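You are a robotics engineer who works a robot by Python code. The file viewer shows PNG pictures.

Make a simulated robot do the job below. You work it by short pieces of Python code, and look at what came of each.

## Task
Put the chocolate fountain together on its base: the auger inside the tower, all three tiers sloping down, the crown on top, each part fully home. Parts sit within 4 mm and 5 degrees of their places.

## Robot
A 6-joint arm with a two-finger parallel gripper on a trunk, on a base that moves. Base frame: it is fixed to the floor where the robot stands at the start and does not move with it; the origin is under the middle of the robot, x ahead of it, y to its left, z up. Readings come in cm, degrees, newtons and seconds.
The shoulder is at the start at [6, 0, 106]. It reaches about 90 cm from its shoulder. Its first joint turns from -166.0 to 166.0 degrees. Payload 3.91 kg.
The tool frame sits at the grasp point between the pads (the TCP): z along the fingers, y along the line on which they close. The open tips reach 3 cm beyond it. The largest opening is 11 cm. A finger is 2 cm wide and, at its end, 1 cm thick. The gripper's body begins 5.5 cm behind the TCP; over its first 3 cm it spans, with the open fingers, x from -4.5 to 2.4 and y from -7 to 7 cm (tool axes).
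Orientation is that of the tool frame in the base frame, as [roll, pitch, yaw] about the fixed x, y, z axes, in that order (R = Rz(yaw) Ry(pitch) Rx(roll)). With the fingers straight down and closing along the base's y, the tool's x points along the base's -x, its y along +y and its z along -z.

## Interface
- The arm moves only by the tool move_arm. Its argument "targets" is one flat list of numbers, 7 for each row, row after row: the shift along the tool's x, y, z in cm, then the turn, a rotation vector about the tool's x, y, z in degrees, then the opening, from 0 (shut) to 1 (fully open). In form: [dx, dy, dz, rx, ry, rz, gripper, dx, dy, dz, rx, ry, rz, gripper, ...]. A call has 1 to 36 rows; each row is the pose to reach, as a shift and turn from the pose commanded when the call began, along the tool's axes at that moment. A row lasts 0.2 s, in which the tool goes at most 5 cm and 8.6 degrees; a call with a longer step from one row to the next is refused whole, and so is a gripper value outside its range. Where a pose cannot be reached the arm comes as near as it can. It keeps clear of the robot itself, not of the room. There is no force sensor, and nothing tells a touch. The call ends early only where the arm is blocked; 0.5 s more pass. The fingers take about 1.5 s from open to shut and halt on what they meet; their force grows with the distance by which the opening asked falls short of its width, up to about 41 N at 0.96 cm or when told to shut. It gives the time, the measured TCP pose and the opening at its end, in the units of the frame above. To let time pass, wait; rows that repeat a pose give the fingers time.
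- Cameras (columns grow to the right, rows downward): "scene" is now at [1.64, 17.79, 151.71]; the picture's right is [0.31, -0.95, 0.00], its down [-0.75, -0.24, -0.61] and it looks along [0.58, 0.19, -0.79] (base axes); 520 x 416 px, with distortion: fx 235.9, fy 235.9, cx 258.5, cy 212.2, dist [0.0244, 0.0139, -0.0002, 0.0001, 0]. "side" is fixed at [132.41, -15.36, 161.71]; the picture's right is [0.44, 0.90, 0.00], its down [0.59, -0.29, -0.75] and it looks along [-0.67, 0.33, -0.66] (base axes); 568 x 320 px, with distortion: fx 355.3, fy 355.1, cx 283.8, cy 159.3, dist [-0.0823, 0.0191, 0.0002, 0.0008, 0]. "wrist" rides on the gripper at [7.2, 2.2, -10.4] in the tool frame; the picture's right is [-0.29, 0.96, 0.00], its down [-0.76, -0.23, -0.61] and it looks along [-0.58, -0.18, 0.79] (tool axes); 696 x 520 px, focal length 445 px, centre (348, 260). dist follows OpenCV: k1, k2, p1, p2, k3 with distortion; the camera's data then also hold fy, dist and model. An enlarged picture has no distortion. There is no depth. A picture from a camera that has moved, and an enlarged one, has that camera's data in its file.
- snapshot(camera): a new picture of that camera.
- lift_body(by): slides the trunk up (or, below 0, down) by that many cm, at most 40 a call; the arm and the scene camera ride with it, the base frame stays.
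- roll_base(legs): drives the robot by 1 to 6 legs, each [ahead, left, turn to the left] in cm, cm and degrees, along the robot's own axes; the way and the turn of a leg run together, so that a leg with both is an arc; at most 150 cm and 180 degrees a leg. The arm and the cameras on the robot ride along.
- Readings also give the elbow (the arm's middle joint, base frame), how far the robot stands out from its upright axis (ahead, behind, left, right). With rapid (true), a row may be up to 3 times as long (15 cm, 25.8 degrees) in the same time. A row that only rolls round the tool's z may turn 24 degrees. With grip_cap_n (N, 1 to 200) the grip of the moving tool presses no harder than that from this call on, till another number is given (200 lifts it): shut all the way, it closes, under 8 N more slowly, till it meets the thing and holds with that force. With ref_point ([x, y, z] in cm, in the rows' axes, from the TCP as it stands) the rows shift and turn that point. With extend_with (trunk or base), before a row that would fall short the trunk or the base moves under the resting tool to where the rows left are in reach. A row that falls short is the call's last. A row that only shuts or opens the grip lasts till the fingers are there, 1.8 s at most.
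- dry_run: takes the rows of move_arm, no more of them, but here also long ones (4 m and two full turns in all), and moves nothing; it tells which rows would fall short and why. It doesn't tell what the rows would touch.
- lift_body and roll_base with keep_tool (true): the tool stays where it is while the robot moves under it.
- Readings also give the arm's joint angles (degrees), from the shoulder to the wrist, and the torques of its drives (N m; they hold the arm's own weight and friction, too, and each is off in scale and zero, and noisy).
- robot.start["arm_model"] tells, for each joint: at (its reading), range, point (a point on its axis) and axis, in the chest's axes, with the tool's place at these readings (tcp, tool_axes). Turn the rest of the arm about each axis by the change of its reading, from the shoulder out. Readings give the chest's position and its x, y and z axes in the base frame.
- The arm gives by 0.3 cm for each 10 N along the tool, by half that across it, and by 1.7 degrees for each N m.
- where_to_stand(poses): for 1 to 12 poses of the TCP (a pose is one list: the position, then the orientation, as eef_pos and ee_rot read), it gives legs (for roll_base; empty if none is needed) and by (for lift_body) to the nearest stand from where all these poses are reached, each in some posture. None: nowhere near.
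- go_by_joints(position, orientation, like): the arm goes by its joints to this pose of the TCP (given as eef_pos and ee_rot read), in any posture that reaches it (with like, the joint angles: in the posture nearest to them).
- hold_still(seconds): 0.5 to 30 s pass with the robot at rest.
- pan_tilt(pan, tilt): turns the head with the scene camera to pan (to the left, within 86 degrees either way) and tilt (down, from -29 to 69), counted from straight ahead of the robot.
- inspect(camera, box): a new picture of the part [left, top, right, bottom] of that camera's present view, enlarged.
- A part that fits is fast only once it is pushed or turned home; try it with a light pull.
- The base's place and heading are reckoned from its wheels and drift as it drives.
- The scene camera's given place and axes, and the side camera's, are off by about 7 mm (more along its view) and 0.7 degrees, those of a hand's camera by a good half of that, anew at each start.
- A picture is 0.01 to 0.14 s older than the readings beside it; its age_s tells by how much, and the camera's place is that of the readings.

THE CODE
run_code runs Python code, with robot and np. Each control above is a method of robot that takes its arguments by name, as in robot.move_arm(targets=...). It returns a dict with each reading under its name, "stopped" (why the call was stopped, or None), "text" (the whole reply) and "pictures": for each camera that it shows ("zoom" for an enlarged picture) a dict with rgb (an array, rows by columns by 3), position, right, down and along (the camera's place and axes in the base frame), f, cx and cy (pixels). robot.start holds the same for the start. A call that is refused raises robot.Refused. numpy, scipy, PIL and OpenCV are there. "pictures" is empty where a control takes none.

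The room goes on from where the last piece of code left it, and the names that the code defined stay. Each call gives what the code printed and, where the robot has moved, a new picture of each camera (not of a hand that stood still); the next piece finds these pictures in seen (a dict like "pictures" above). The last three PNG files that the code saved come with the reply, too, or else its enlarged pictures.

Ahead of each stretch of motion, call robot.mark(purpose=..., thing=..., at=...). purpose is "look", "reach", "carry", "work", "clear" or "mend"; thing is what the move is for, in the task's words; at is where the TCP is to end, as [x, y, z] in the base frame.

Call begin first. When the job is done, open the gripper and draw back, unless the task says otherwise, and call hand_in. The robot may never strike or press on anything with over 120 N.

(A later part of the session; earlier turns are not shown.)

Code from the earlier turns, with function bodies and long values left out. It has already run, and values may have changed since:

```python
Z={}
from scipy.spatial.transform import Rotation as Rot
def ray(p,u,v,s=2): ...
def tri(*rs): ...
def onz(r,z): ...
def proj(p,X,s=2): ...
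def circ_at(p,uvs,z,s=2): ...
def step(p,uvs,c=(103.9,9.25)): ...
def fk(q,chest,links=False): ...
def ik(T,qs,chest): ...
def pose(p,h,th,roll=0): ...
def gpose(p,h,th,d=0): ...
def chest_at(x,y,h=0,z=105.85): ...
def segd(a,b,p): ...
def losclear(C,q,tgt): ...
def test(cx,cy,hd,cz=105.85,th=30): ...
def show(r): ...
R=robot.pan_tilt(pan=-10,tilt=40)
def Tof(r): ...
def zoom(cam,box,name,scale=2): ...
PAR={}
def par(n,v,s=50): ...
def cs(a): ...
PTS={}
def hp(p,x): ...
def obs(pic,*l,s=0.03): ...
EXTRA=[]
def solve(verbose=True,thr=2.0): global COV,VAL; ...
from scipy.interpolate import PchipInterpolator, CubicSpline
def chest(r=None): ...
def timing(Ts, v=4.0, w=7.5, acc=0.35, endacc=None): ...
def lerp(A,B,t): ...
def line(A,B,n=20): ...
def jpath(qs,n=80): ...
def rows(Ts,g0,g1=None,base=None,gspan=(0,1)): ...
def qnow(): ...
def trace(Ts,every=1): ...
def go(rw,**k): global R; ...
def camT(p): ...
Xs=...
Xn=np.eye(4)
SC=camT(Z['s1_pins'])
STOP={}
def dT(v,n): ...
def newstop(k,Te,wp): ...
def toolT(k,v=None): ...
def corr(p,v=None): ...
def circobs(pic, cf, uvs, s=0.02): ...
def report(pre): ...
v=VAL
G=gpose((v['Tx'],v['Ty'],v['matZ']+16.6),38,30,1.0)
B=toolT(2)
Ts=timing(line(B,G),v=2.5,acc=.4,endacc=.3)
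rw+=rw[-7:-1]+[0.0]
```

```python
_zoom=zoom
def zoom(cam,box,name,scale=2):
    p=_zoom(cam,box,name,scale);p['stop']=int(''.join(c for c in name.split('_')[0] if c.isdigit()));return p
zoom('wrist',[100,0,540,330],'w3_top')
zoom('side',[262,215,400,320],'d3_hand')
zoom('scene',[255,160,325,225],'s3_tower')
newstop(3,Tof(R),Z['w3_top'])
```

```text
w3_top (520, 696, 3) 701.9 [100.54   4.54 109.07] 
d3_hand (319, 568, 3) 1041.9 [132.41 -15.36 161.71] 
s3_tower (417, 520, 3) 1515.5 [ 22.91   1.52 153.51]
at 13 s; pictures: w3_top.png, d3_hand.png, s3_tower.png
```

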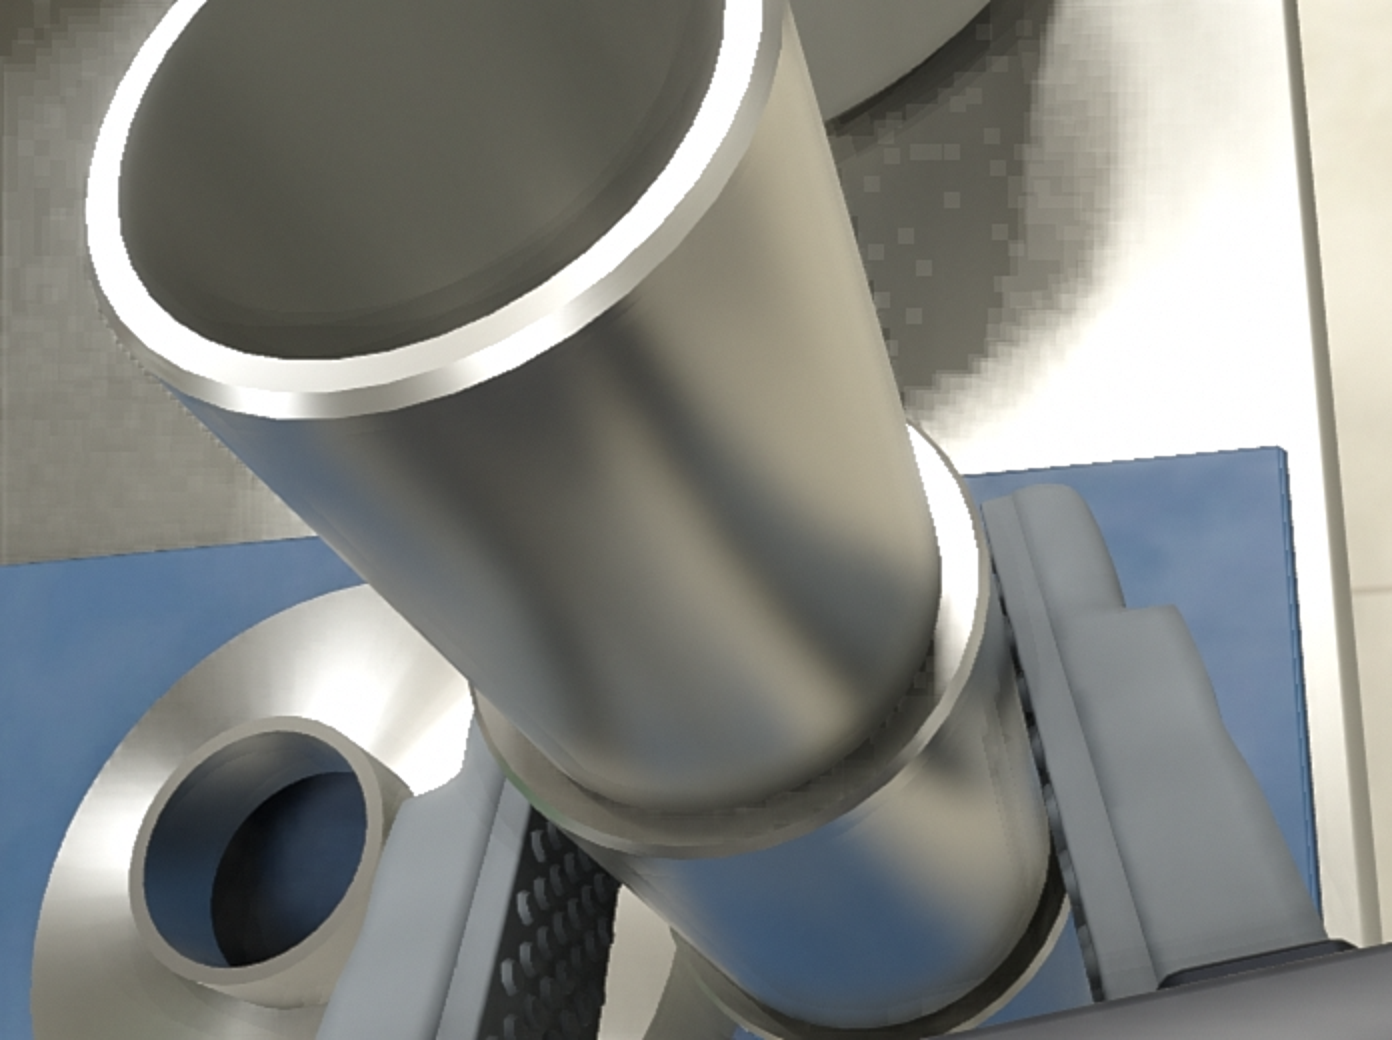

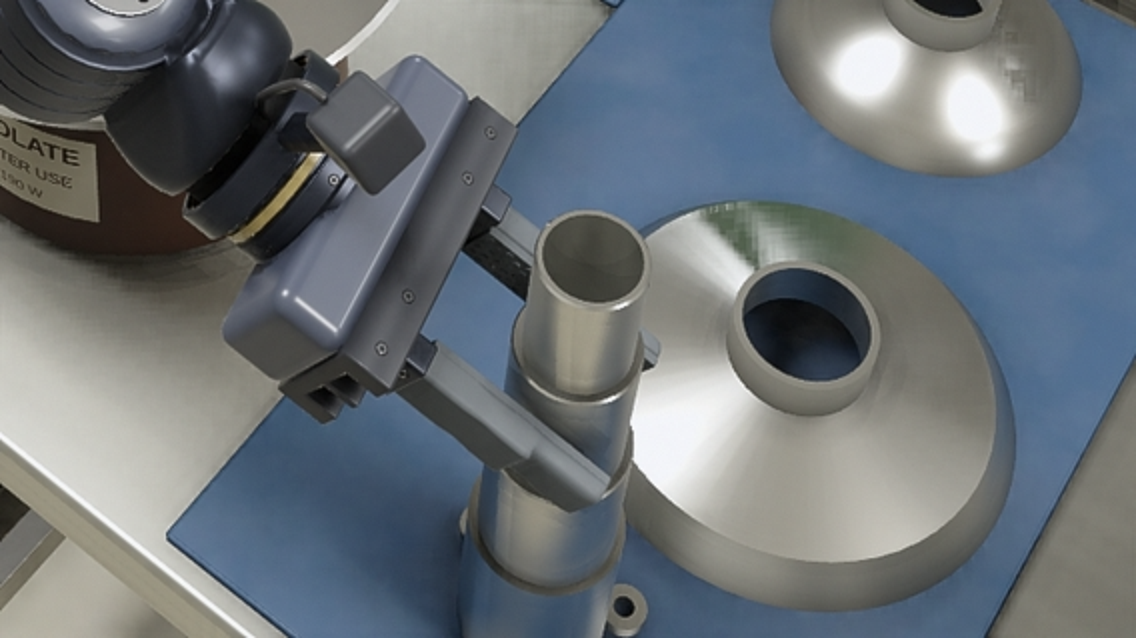

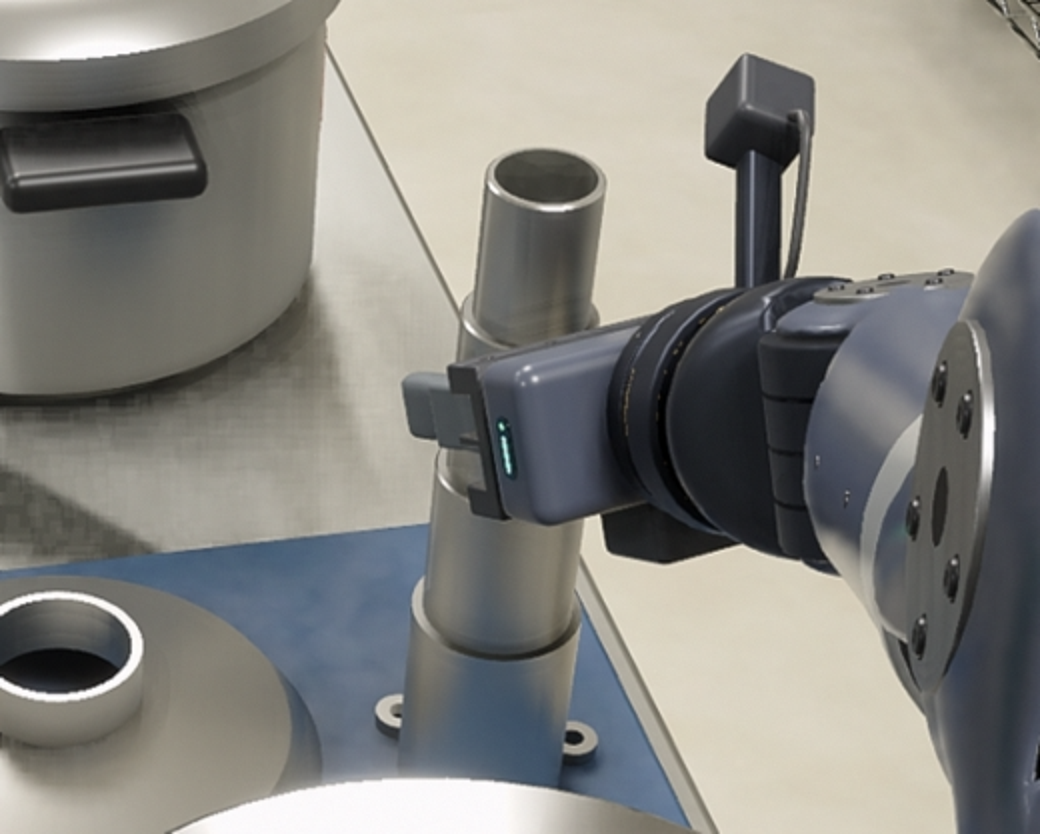

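```python
obs('d3_hand',('sppo',382,348),('sppi',408,296),('spni',468,178),('spno',491,132))
obs('w3_top',('m3',1281,447),s=.08)
circobs('w3_top',lambda v:(v['t1x'],v['t1y'],v['matZ']+v['colH'],v['c1i']),[(144,885),(165,808),(220,748),(278,730),(345,758),(368,815),(345,893),(285,951),(225,969),(165,944)],s=.03)
solve(False);v=VAL
for pic,n,uv in [('d3_hand','Ttop',(593,258)),('d3_hand','eye1',(623,606)),('s3_tower','Ttop',(546,178)),('s3_tower','eye3',(574,737))]:
    p=corr(Z[pic]);print(pic,n,proj(p,PTS[n](v,p)),uv)
p=corr(Z['w3_top']);print(circ_at(p,[(119,195),(140,90),(205,0),(725,0),(700,110),(620,222),(490,314),(325,360),(200,330),(135,262)],v['matZ']+v['TH']),v['Tx'],v['Ty'])
def Rz(a,c):
    T=np.eye(4);T[:3,:3]=Rot.from_euler('z',a,degrees=True).as_matrix();T[:3,3]=np.array([c[0],c[1],0])-T[:3,:3]@np.array([c[0],c[1],0]);return T
def Tr(x,y,z):
    T=np.eye(4);T[:3,3]=[x,y,z];return T
def carry(B,c0,way,n=120):
    # way: list of (x,y,dz,turn) for the held axis, starting at c0
    W=np.array([[c0[0],c0[1],0,0]]+[list(w) for w in way],float)
    t=np.r_[0,np.cumsum(np.linalg.norm(np.diff(W[:,:3],axis=0),axis=1))];c=PchipInterpolator(t/t[-1],W)
    return [Tr(w[0]-c0[0],w[1]-c0[1],w[2])@Rz(w[3],c0)@B for w in c(np.linspace(0,1,n))]
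B=toolT(3);c0=(v['Tx'],v['Ty']);F=np.array([v['Fx'],v['Fy']]);turn=v['Fa']+120-v['Ta'];dz=v['pinZ']+1.2-v['matZ']
Ts=timing(carry(B,c0,[(c0[0],c0[1],4,0),(101,9.3,14,10),(93,8.3,18.5,24),(80,6.8,19,46),(F[0],F[1],dz+1.5,turn),(F[0],F[1],dz,turn)]),v=3.5,w=6,acc=.3,endacc=.25)
trace(Ts);rw=rows(Ts,0,base=B);print(robot.dry_run(targets=rw)['text'])
```

```text
chi2 71.22726124594362 n 208
d3_hand Ttop [[592.73 258.53]] (593, 258)
d3_hand eye1 [[624.22 606.83]] (623, 606)
s3_tower Ttop [[544.74 178.43]] (546, 178)
s3_tower eye3 [[572.08 736.92]] (574, 737)
(array([103.94,  10.09]), np.float64(1.62), array([-0.01,  0.02, -0.  , -0.01, -0.  ,  0.01,  0.01,  0.01, -0.02,
       -0.02])) 103.8669945007514 9.98258401771361
0 [103.3   9.6  98.3] [17. 60. 57. 76. 26. 89.] 0.0 wr [ 89.  -1. 109.] cam [100.   5. 110.] fa 9.7
1 [103.3   9.6 100. ] [17. 59. 56. 73. 27. 93.] 0.0 wr [ 89.  -1. 110.] cam [100.   5. 111.] fa 9.7
2 [103.3   9.6 102.6] [17. 57. 56. 68. 28. 99.] 0.0 wr [ 89.  -1. 113.] cam [100.   5. 114.] fa 9.7
3 [102.8   9.4 105.9] [ 17.  54.  55.  63.  32. 103.] 0.0 wr [ 89.  -2. 116.] cam [100.   4. 117.] fa 10.3
4 [101.8   9.1 109. ] [ 18.  51.  54.  60.  38. 105.] 0.0 wr [ 89.  -3. 119.] cam [ 99.   4. 120.] fa 11.5
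5 [100.3   8.8 111.9] [ 20.  49.  53.  59.  44. 104.] 0.0 wr [ 89.  -5. 122.] cam [ 98.   3. 123.] fa 13.1
6 [ 97.9   8.4 114.1] [ 21.  45.  56.  60.  50. 102.] 0.0 wr [ 87.  -6. 124.] cam [ 96.   3. 126.] fa 14.6
7 [ 95.    8.  115.5] [22. 42. 59. 61. 55. 98.] 0.0 wr [ 86.  -7. 126.] cam [ 94.   2. 127.] fa 15.8
8 [ 91.8   7.6 116.2] [23. 39. 63. 62. 60. 93.] 0.0 wr [ 84.  -8. 126.] cam [ 91.   2. 128.] fa 16.8
9 [ 88.6   7.2 116.4] [24. 36. 67. 63. 66. 89.] 0.0 wr [ 82.  -9. 127.] cam [ 89.   1. 128.] fa 17.6
10 [ 85.5   6.8 116.5] [25. 34. 70. 63. 71. 84.] 0.0 wr [ 81. -10. 127.] cam [ 86.   1. 128.] fa 18.2
11 [ 82.2   6.4 116.6] [26. 31. 74. 62. 76. 80.] 0.0 wr [ 79. -11. 127.] cam [ 83.   1. 128.] fa 18.7
12 [ 78.9   6.  116.5] [27. 29. 78. 61. 80. 76.] 0.0 wr [ 78. -12. 127.] cam [ 81.   0. 128.] fa 19.0
13 [ 76.    5.7 115.7] [28. 27. 82. 61. 83. 72.] 0.0 wr [ 76. -12. 126.] cam [ 78.   0. 127.] fa 19.0
14 [ 74.2   5.5 114.4] [28. 26. 85. 60. 83. 69.] 0.0 wr [ 75. -12. 125.] cam [ 77.   0. 126.] fa 18.8
15 [ 74.1   5.5 113.1] [28. 27. 87. 60. 82. 67.] 0.0 wr [ 75. -12. 123.] cam [ 76.   0. 125.] fa 18.5
16 [ 74.1   5.5 112.5] [28. 28. 87. 61. 82. 66.] 0.0 wr [ 75. -12. 123.] cam [ 76.   0. 124.] fa 18.5
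every row is in reach
at 13 s; pictures: scene, wrist, side
```

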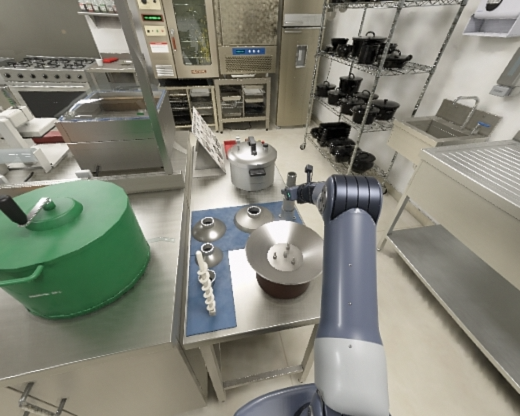

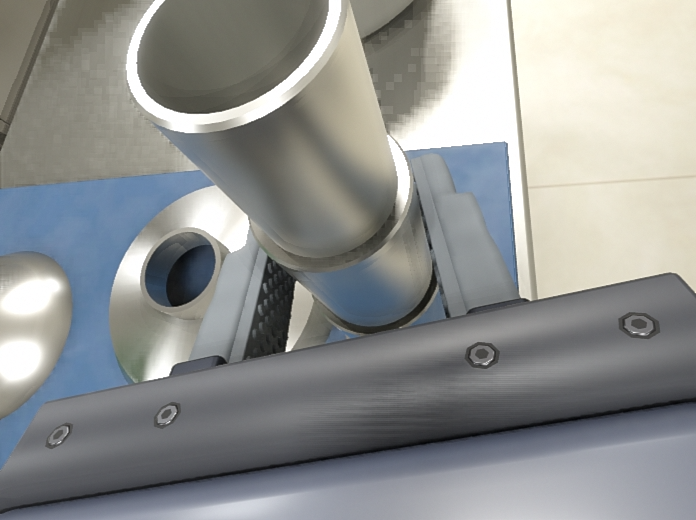

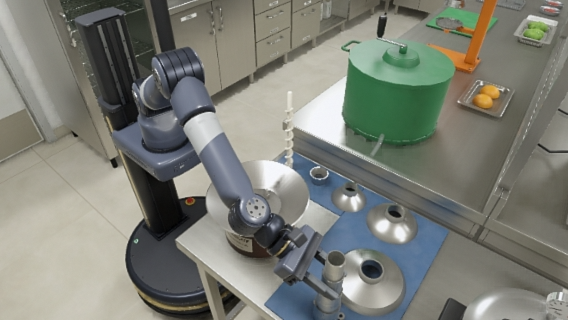

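```python
robot.mark(purpose='carry',thing='tower',at=Ts[-1][:3,3].round(1).tolist())
go(rw);Tcmd=Ts[-1]
zoom('scene',[265,228,313,272],'s4_pins')
zoom('side',[235,178,295,225],'d4_pins')
zoom('side',[190,70,320,190],'d4_hand')
```

```text
{'stopped': None, 'time_s': 16.5, 'eef_pos': [74.01, 5.62, 112.21], 'ee_rot': [179.5, -59.9, 92.3], 'finger_gap': 4.35, 'joint angles': [27.9, 27.7, 0.0, 87.6, 60.7, 81.6, 65.4], 'joint torques': [-0.41, -22.72, -0.09, -10.04, 1.09, 0.73, 0.0], 'robot x, y, heading': [25.88, -12.51, 24.6], 'chest position': [25.76, -12.2, 105.99]}
s4_pins (417, 520, 3) 2240.3 [ 22.84   1.49 153.51] 
d4_pins (319, 568, 3) 2396.1 [132.41 -15.36 161.71] 
d4_hand (319, 568, 3) 934.8 [132.41 -15.36 161.71]
at 16 s; pictures: scene, wrist, side, s4_pins.png, d4_pins.png, d4_hand.png
```

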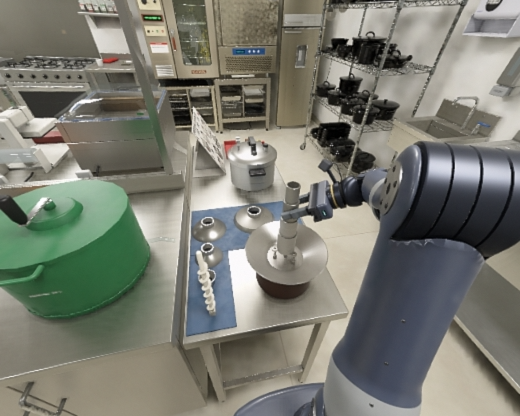

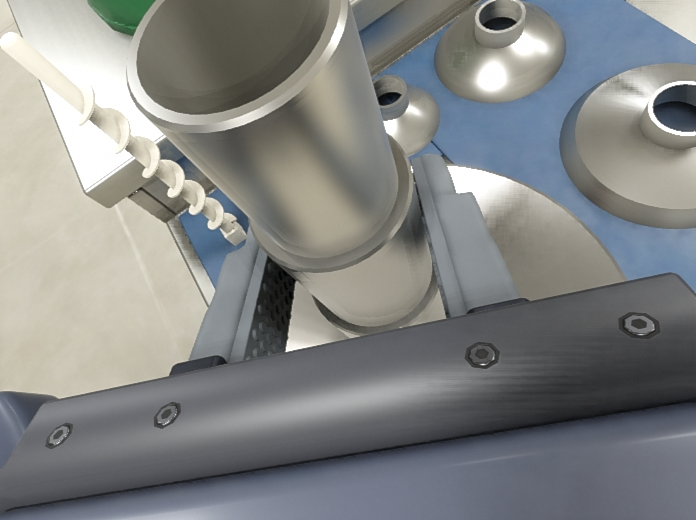

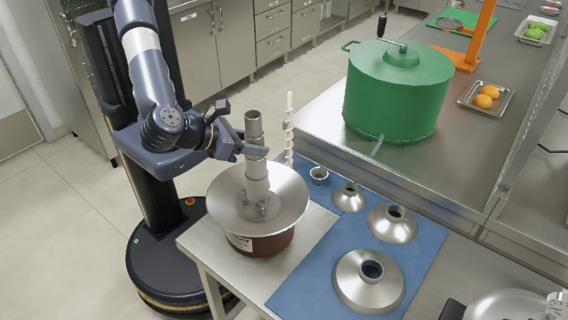

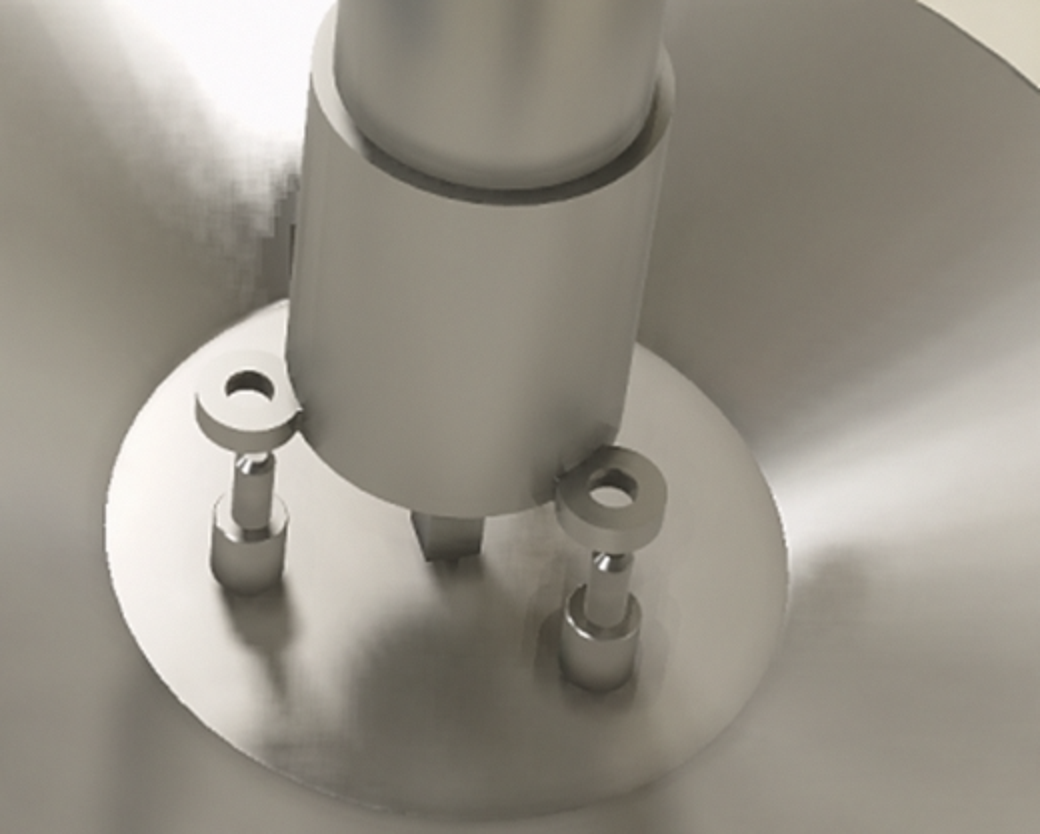

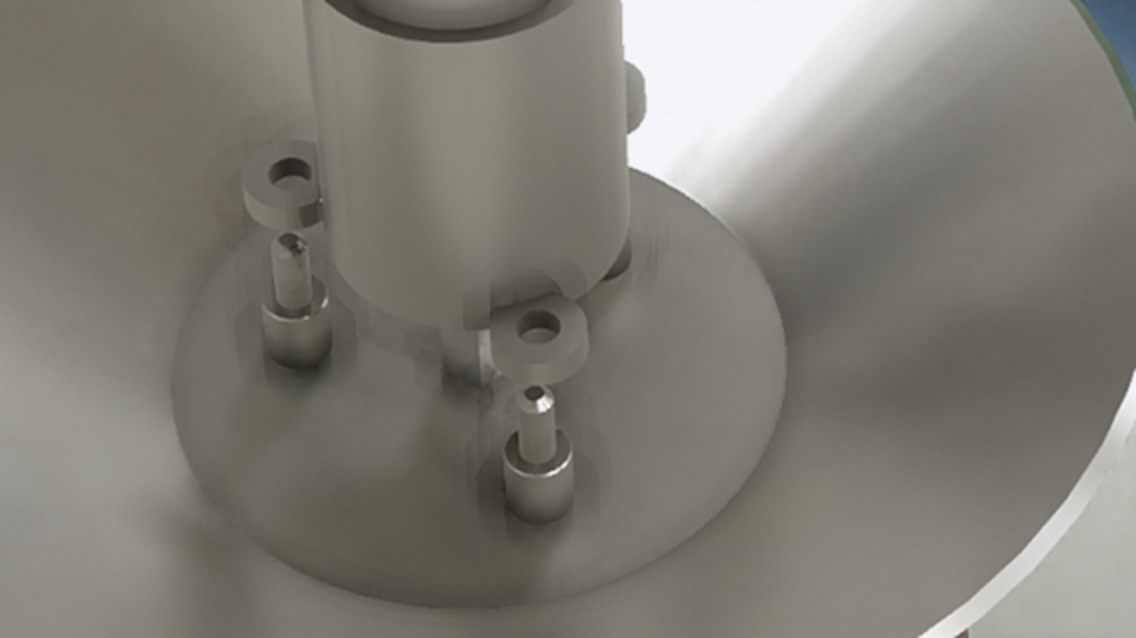

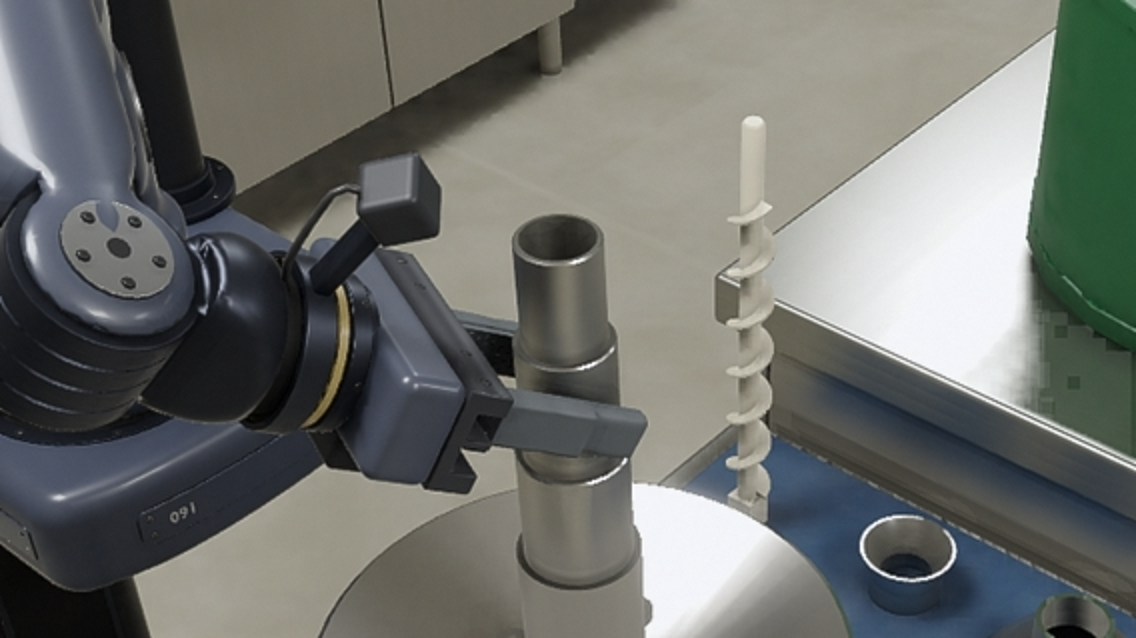

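```python
zoom('scene',[270,165,345,230],'s4_top')
zoom('wrist',[0,20,290,260],'w4_auger')
zoom('wrist',[400,0,696,200],'w4_tiers')
newstop(4,Tof(R),Z['w4_auger'])
```

```text
s4_top (417, 520, 3) 1515.5 [ 22.84   1.49 153.51] 
w4_auger (520, 696, 3) 965.1 [ 76.36   0.24 123.83] 
w4_tiers (520, 696, 3) 1047.4 [ 76.36   0.24 123.83]
at 16 s; pictures: s4_top.png, w4_auger.png, w4_tiers.png
```

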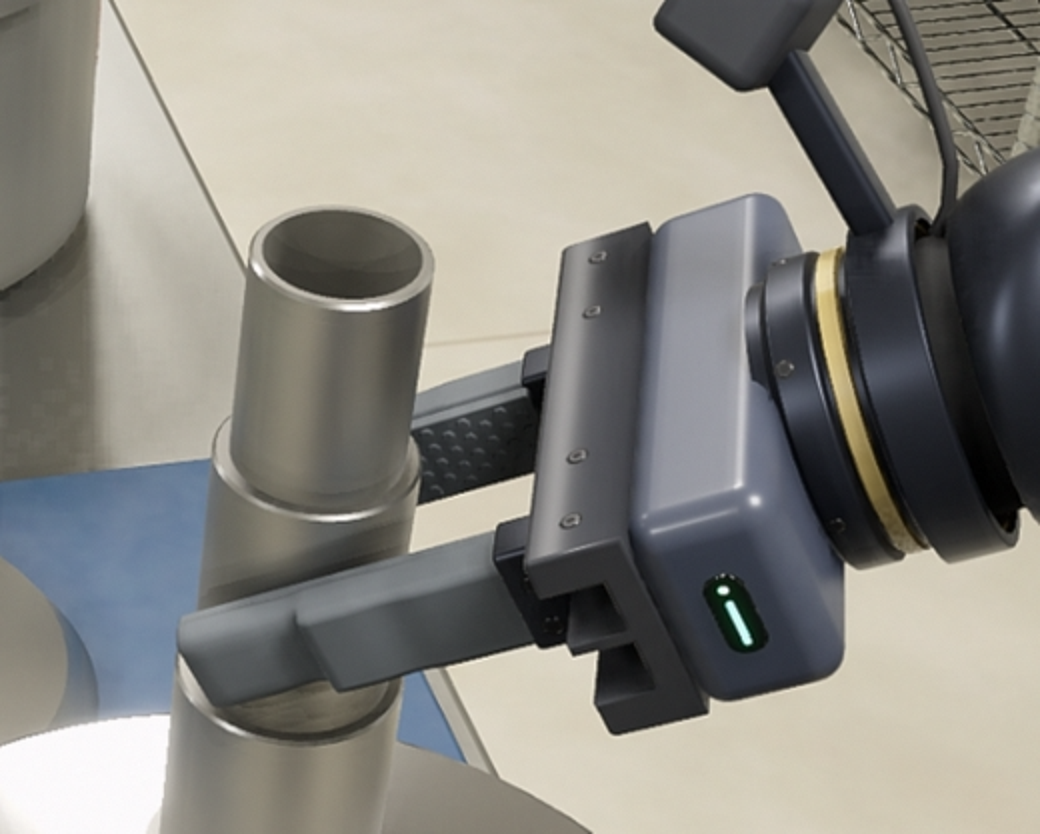

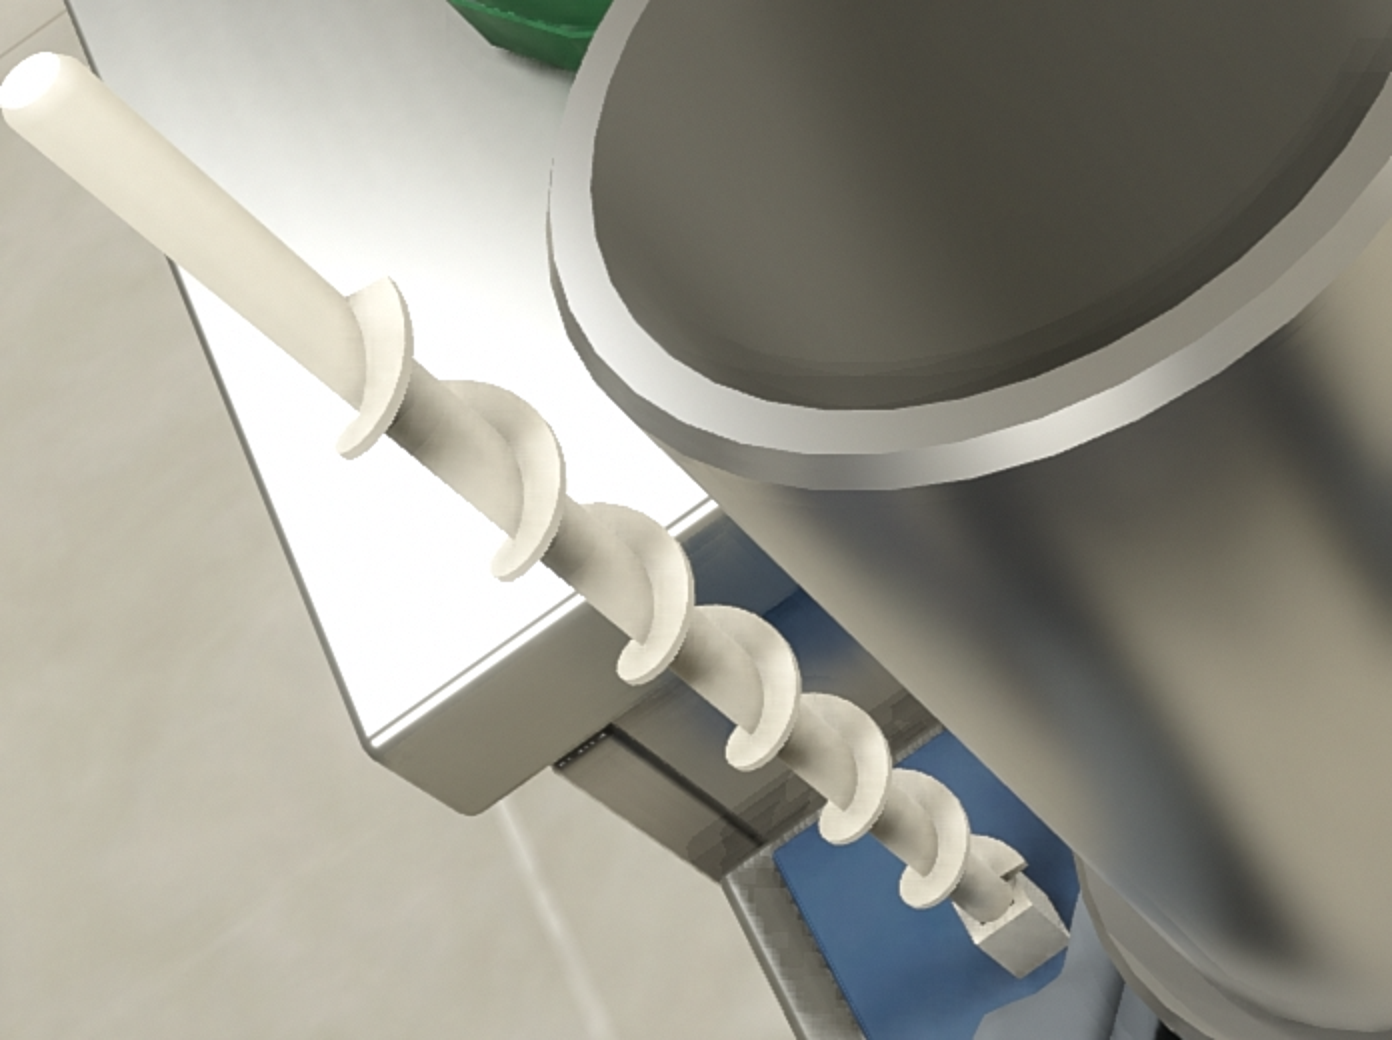

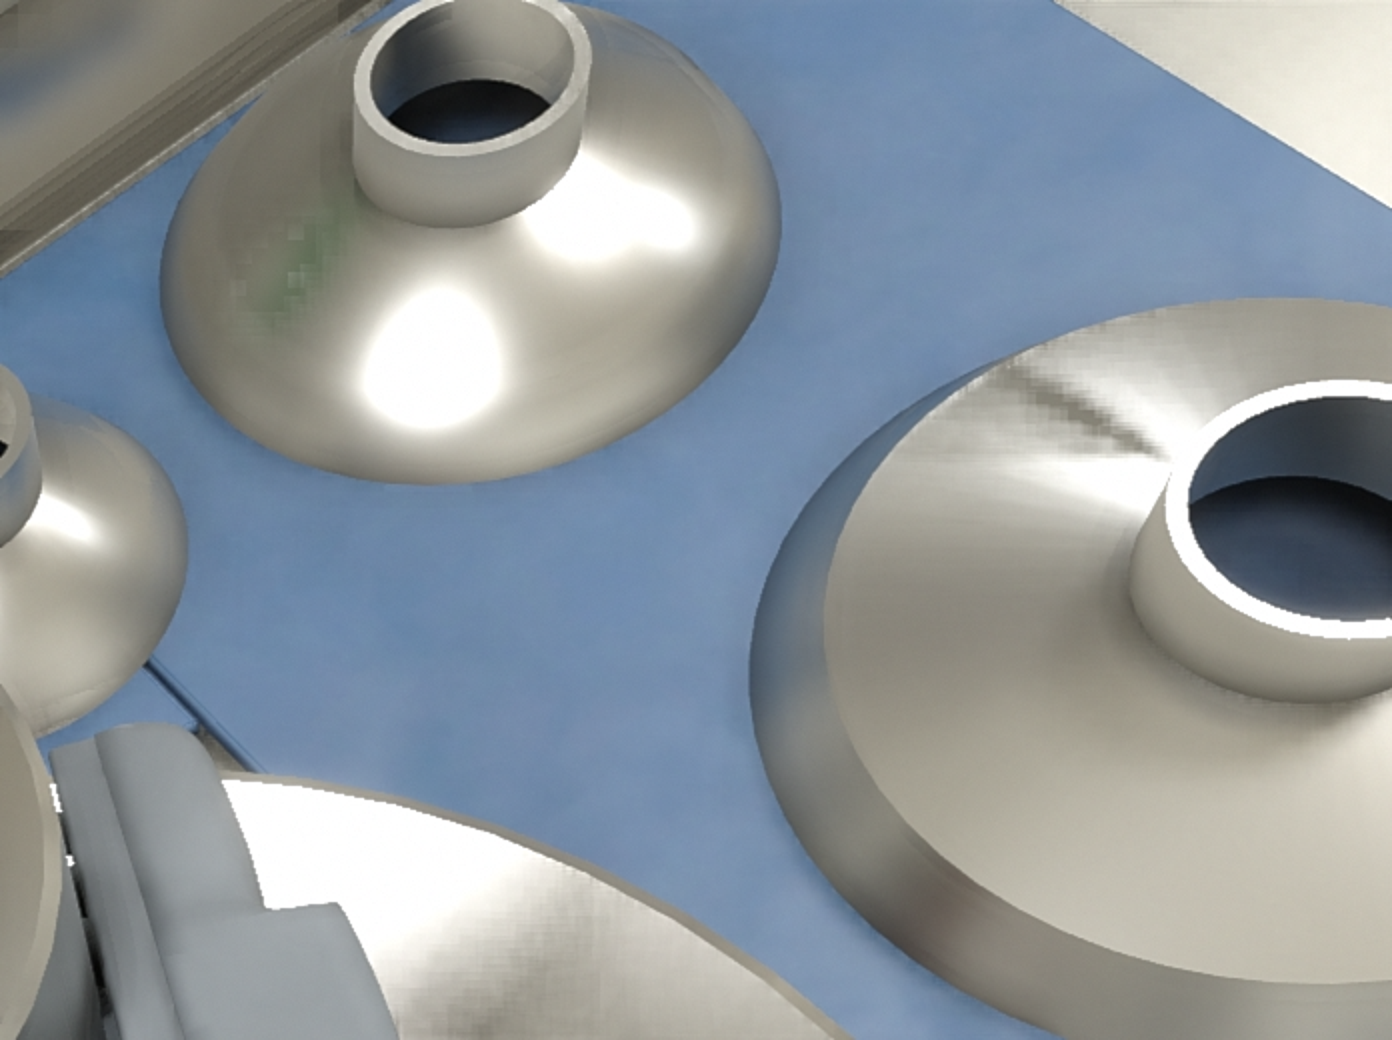

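```python
for n,x in dict(H4x=74.1,H4y=6.2,H4z=95.4,H4a=-4,H4u=0,H4w=0).items(): par(n,x,5)
def held(v,k,x):
    Rm=Rot.from_rotvec(np.radians([v[k+'u'],v[k+'w'],0]))*Rot.from_euler('z',v[k+'a'],degrees=True)
    return np.array([v[k+'x'],v[k+'y'],v[k+'z']])+Rm.apply(x)
for k,a in zip('CAB',(0,120,240)): PTS['H4'+k]=lambda v,p,a=a:held(v,'H4',np.r_[v['pinR']*cs(a),v['eyeH']])
PTS['H4top']=lambda v,p:held(v,'H4',[0,0,v['TH']])
obs('s4_pins',('H4A',250,385),('H4B',612,486),('pinA',255,458),('pinB',611,556),('shA',251,516),('shB',604,611),s=.025)
obs('d4_pins',('H4B',289,175),('H4C',539,326),('pinB',290,241),('pinC',535,393),('shB',295,298),('shC',538,451),s=.025)
obs('s4_top',('H4top',342,254),('sppo',598,257),('sppi',591,311),('spni',576,456),('spno',570,520));obs('d4_hand',('H4top',558,237))
obs('w4_auger',('Atop',30,81),s=.05)
circobs('w4_tiers',lambda v:(v['t2x'],v['t2y'],v['matZ']+v['colH'],v['c2i']),[(370,80),(395,30),(445,2),(550,11),(575,55),(545,112),(455,143),(395,125)],s=.04)
circobs('w4_tiers',lambda v:(v['t2x'],v['t2y'],v['matZ']+v['colH'],v['c2o']),[(354,80),(380,25),(591,55),(560,120),(450,156),(380,131)],s=.04)
circobs('w4_tiers',lambda v:(v['t1x'],v['t1y'],v['matZ']+v['colH'],v['c1i']),[(1188,500),(1225,430),(1335,396),(1225,574),(1345,621)],s=.04)
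solve(False);report(('F','H4','pin','shZ','A','t1','t2','t3','cr','mat','S4','eye','TH'))
v=VAL
for k in 'ABC': print(k,PTS['H4'+k](v,None)-PTS['pin'+k](v,None))
print(toolT(4)[:3,3],Tcmd[:3,3])
```

```text
chi2 132.01059028473227 n 265
  big ('s4_pins', 'pinA') [ 0.01 -0.06]
  big ('s4_pins', 'pinB') [ 0.05 -0.08]
Fx=74.11(0.06), Fy=6.20(0.07), Fa=-4.00(0.12), pinR=3.59(0.01), pinZ=94.19(0.14), shZ=92.59(0.14), matZ=80.47(0.16), eyeH=0.66(0.05), TH=24.45(0.08), t1x=100.50(0.08), t1y=24.63(0.10), t2x=88.46(0.08), t2y=41.57(0.14), t3x=74.86(0.08), t3y=35.49(0.13), crx=64.16(0.08), cry=30.87(0.12), crH=3.69(0.05), Ax=54.47(0.09), Ay=24.86(0.11), AH=29.43(0.09), S4t0=0.06(0.05), S4r0=-0.03(0.07), S4t1=-0.01(0.06), S4r1=-0.01(0.07), S4t2=0.01(0.05), S4r2=0.04(0.07), H4x=74.06(0.06), H4y=6.38(0.07), H4z=95.27(0.15), H4a=-4.17(0.26), H4u=0.14(0.07), H4w=-0.29(0.12)
A [-0.04  0.18  1.74]
B [-0.06  0.18  1.73]
C [-0.05  0.16  1.76]
[ 74.     5.63 112.33] [ 74.09   5.53 112.49]
at 16 s; pictures: none, as the robot has not moved
```

```python
def about(c,rv):
    T=np.eye(4);T[:3,:3]=Rot.from_rotvec(np.radians(rv)).as_matrix();T[:3,3]=np.array(c)-T[:3,:3]@np.array(c);return T
B=toolT(4);foot=np.array([v['H4x'],v['H4y'],v['H4z']])
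Cc=Tr(v['Fx']-foot[0],v['Fy']-foot[1],0)@about(foot,[-v['H4u'],-v['H4w'],v['Fa']-v['H4a']])
Ts=[Tr(0,0,-z)@Cc@B for z in(.2,.45,.75,1.05,1.3,1.5)]
robot.mark(purpose='carry',thing='tower',at=(Tr(0,0,-2.75)@Cc@B)[:3,3].round(1).tolist())
go(rows(Ts,0,base=B));B5=Ts[-1]
zoom('scene',[265,228,313,272],'s5_pins')
zoom('side',[235,178,295,225],'d5_pins')
```

```text
{'stopped': None, 'time_s': 18.0, 'eef_pos': [74.31, 5.37, 111.12], 'ee_rot': [-179.2, -59.8, 91.1], 'finger_gap': 4.24, 'joint angles': [28.1, 29.1, 0.0, 87.8, 60.5, 81.1, 64.4], 'joint torques': [-0.06, -20.63, -0.21, -8.87, 0.69, 0.14, -0.08], 'robot x, y, heading': [25.88, -12.51, 24.6], 'chest position': [25.73, -12.21, 105.99]}
s5_pins (417, 520, 3) 2240.3 [ 22.8    1.48 153.52] 
d5_pins (319, 568, 3) 2396.1 [132.41 -15.36 161.71]
at 18 s; pictures: scene, wrist, side, s5_pins.png, d5_pins.png
```

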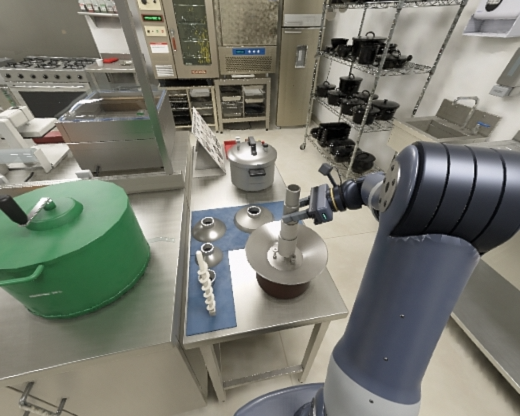

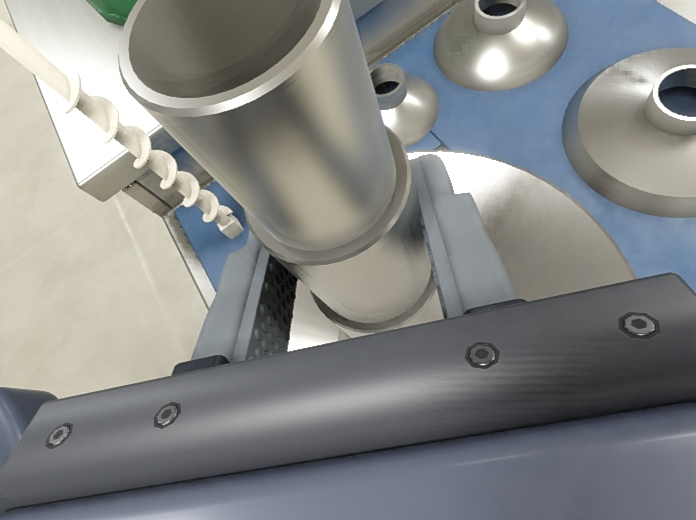

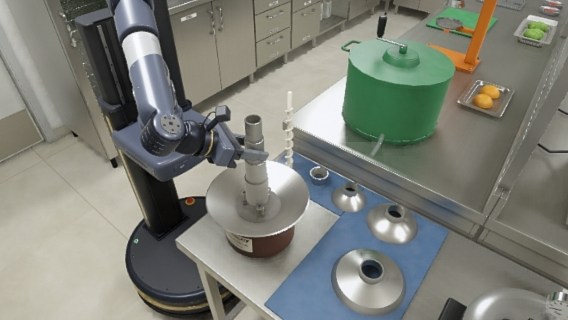

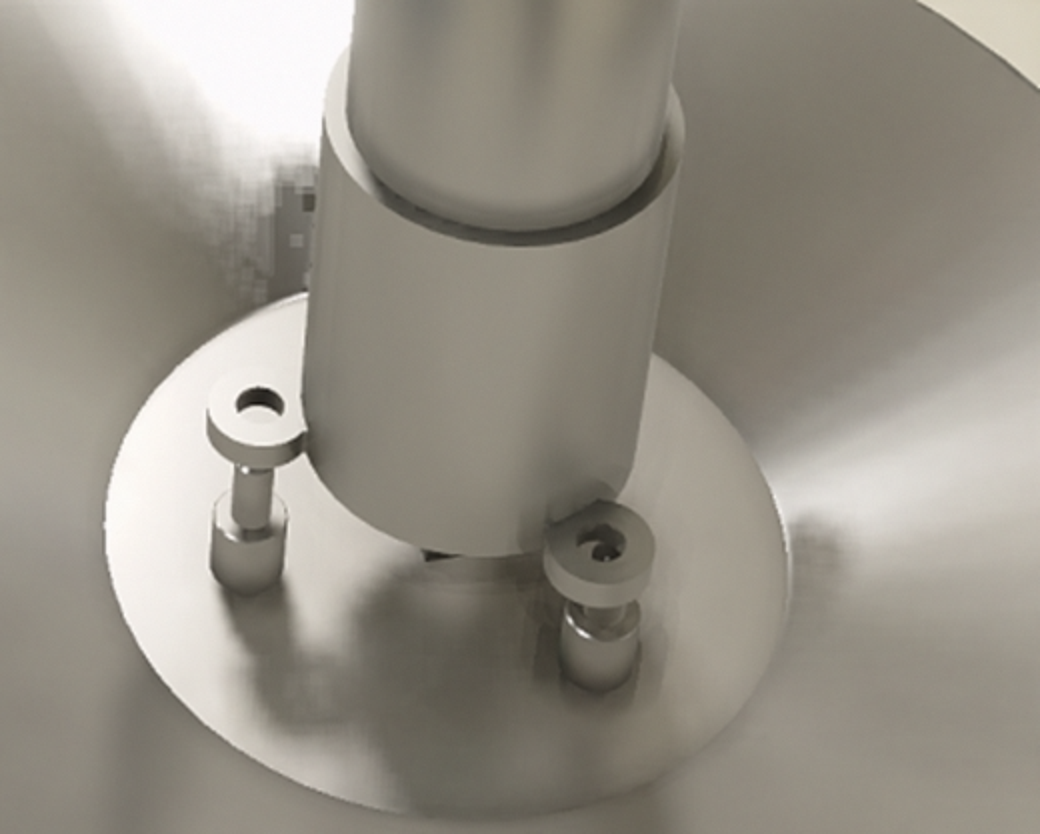

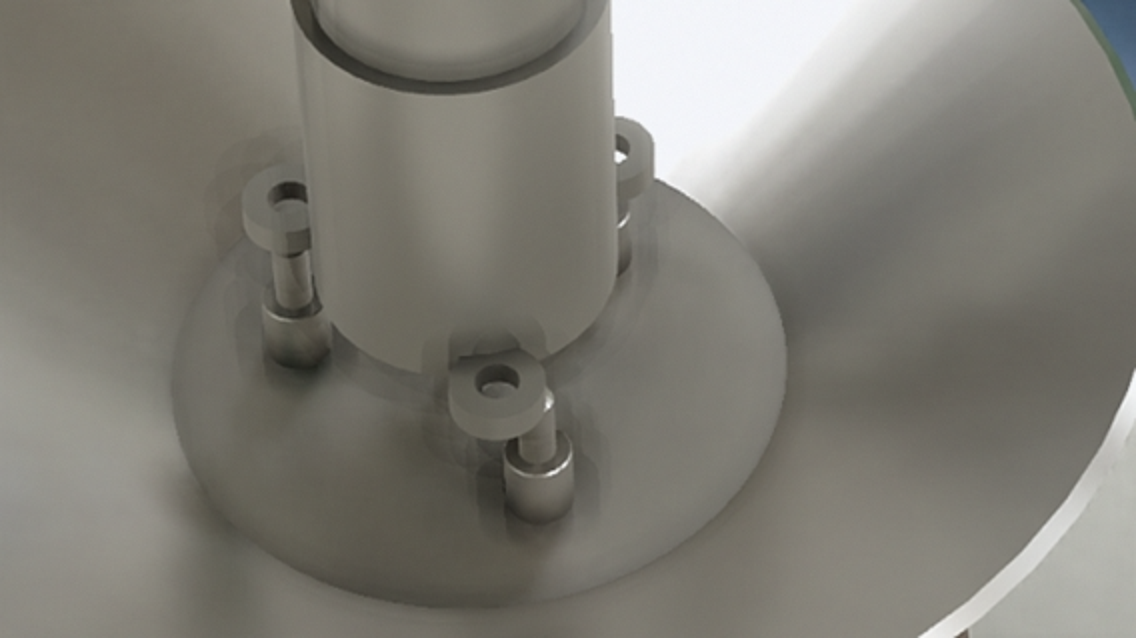

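```python
zoom('scene',[270,165,345,230],'s5_top')
zoom('side',[190,70,320,190],'d5_hand')
zoom('wrist',[100,0,540,330],'w5_top')
```

```text
s5_top (417, 520, 3) 1515.5 [ 22.8    1.48 153.52] 
d5_hand (319, 568, 3) 934.8 [132.41 -15.36 161.71] 
w5_top (520, 696, 3) 701.9 [ 76.6    0.14 122.56]
at 18 s; pictures: s5_top.png, d5_hand.png, w5_top.png
```

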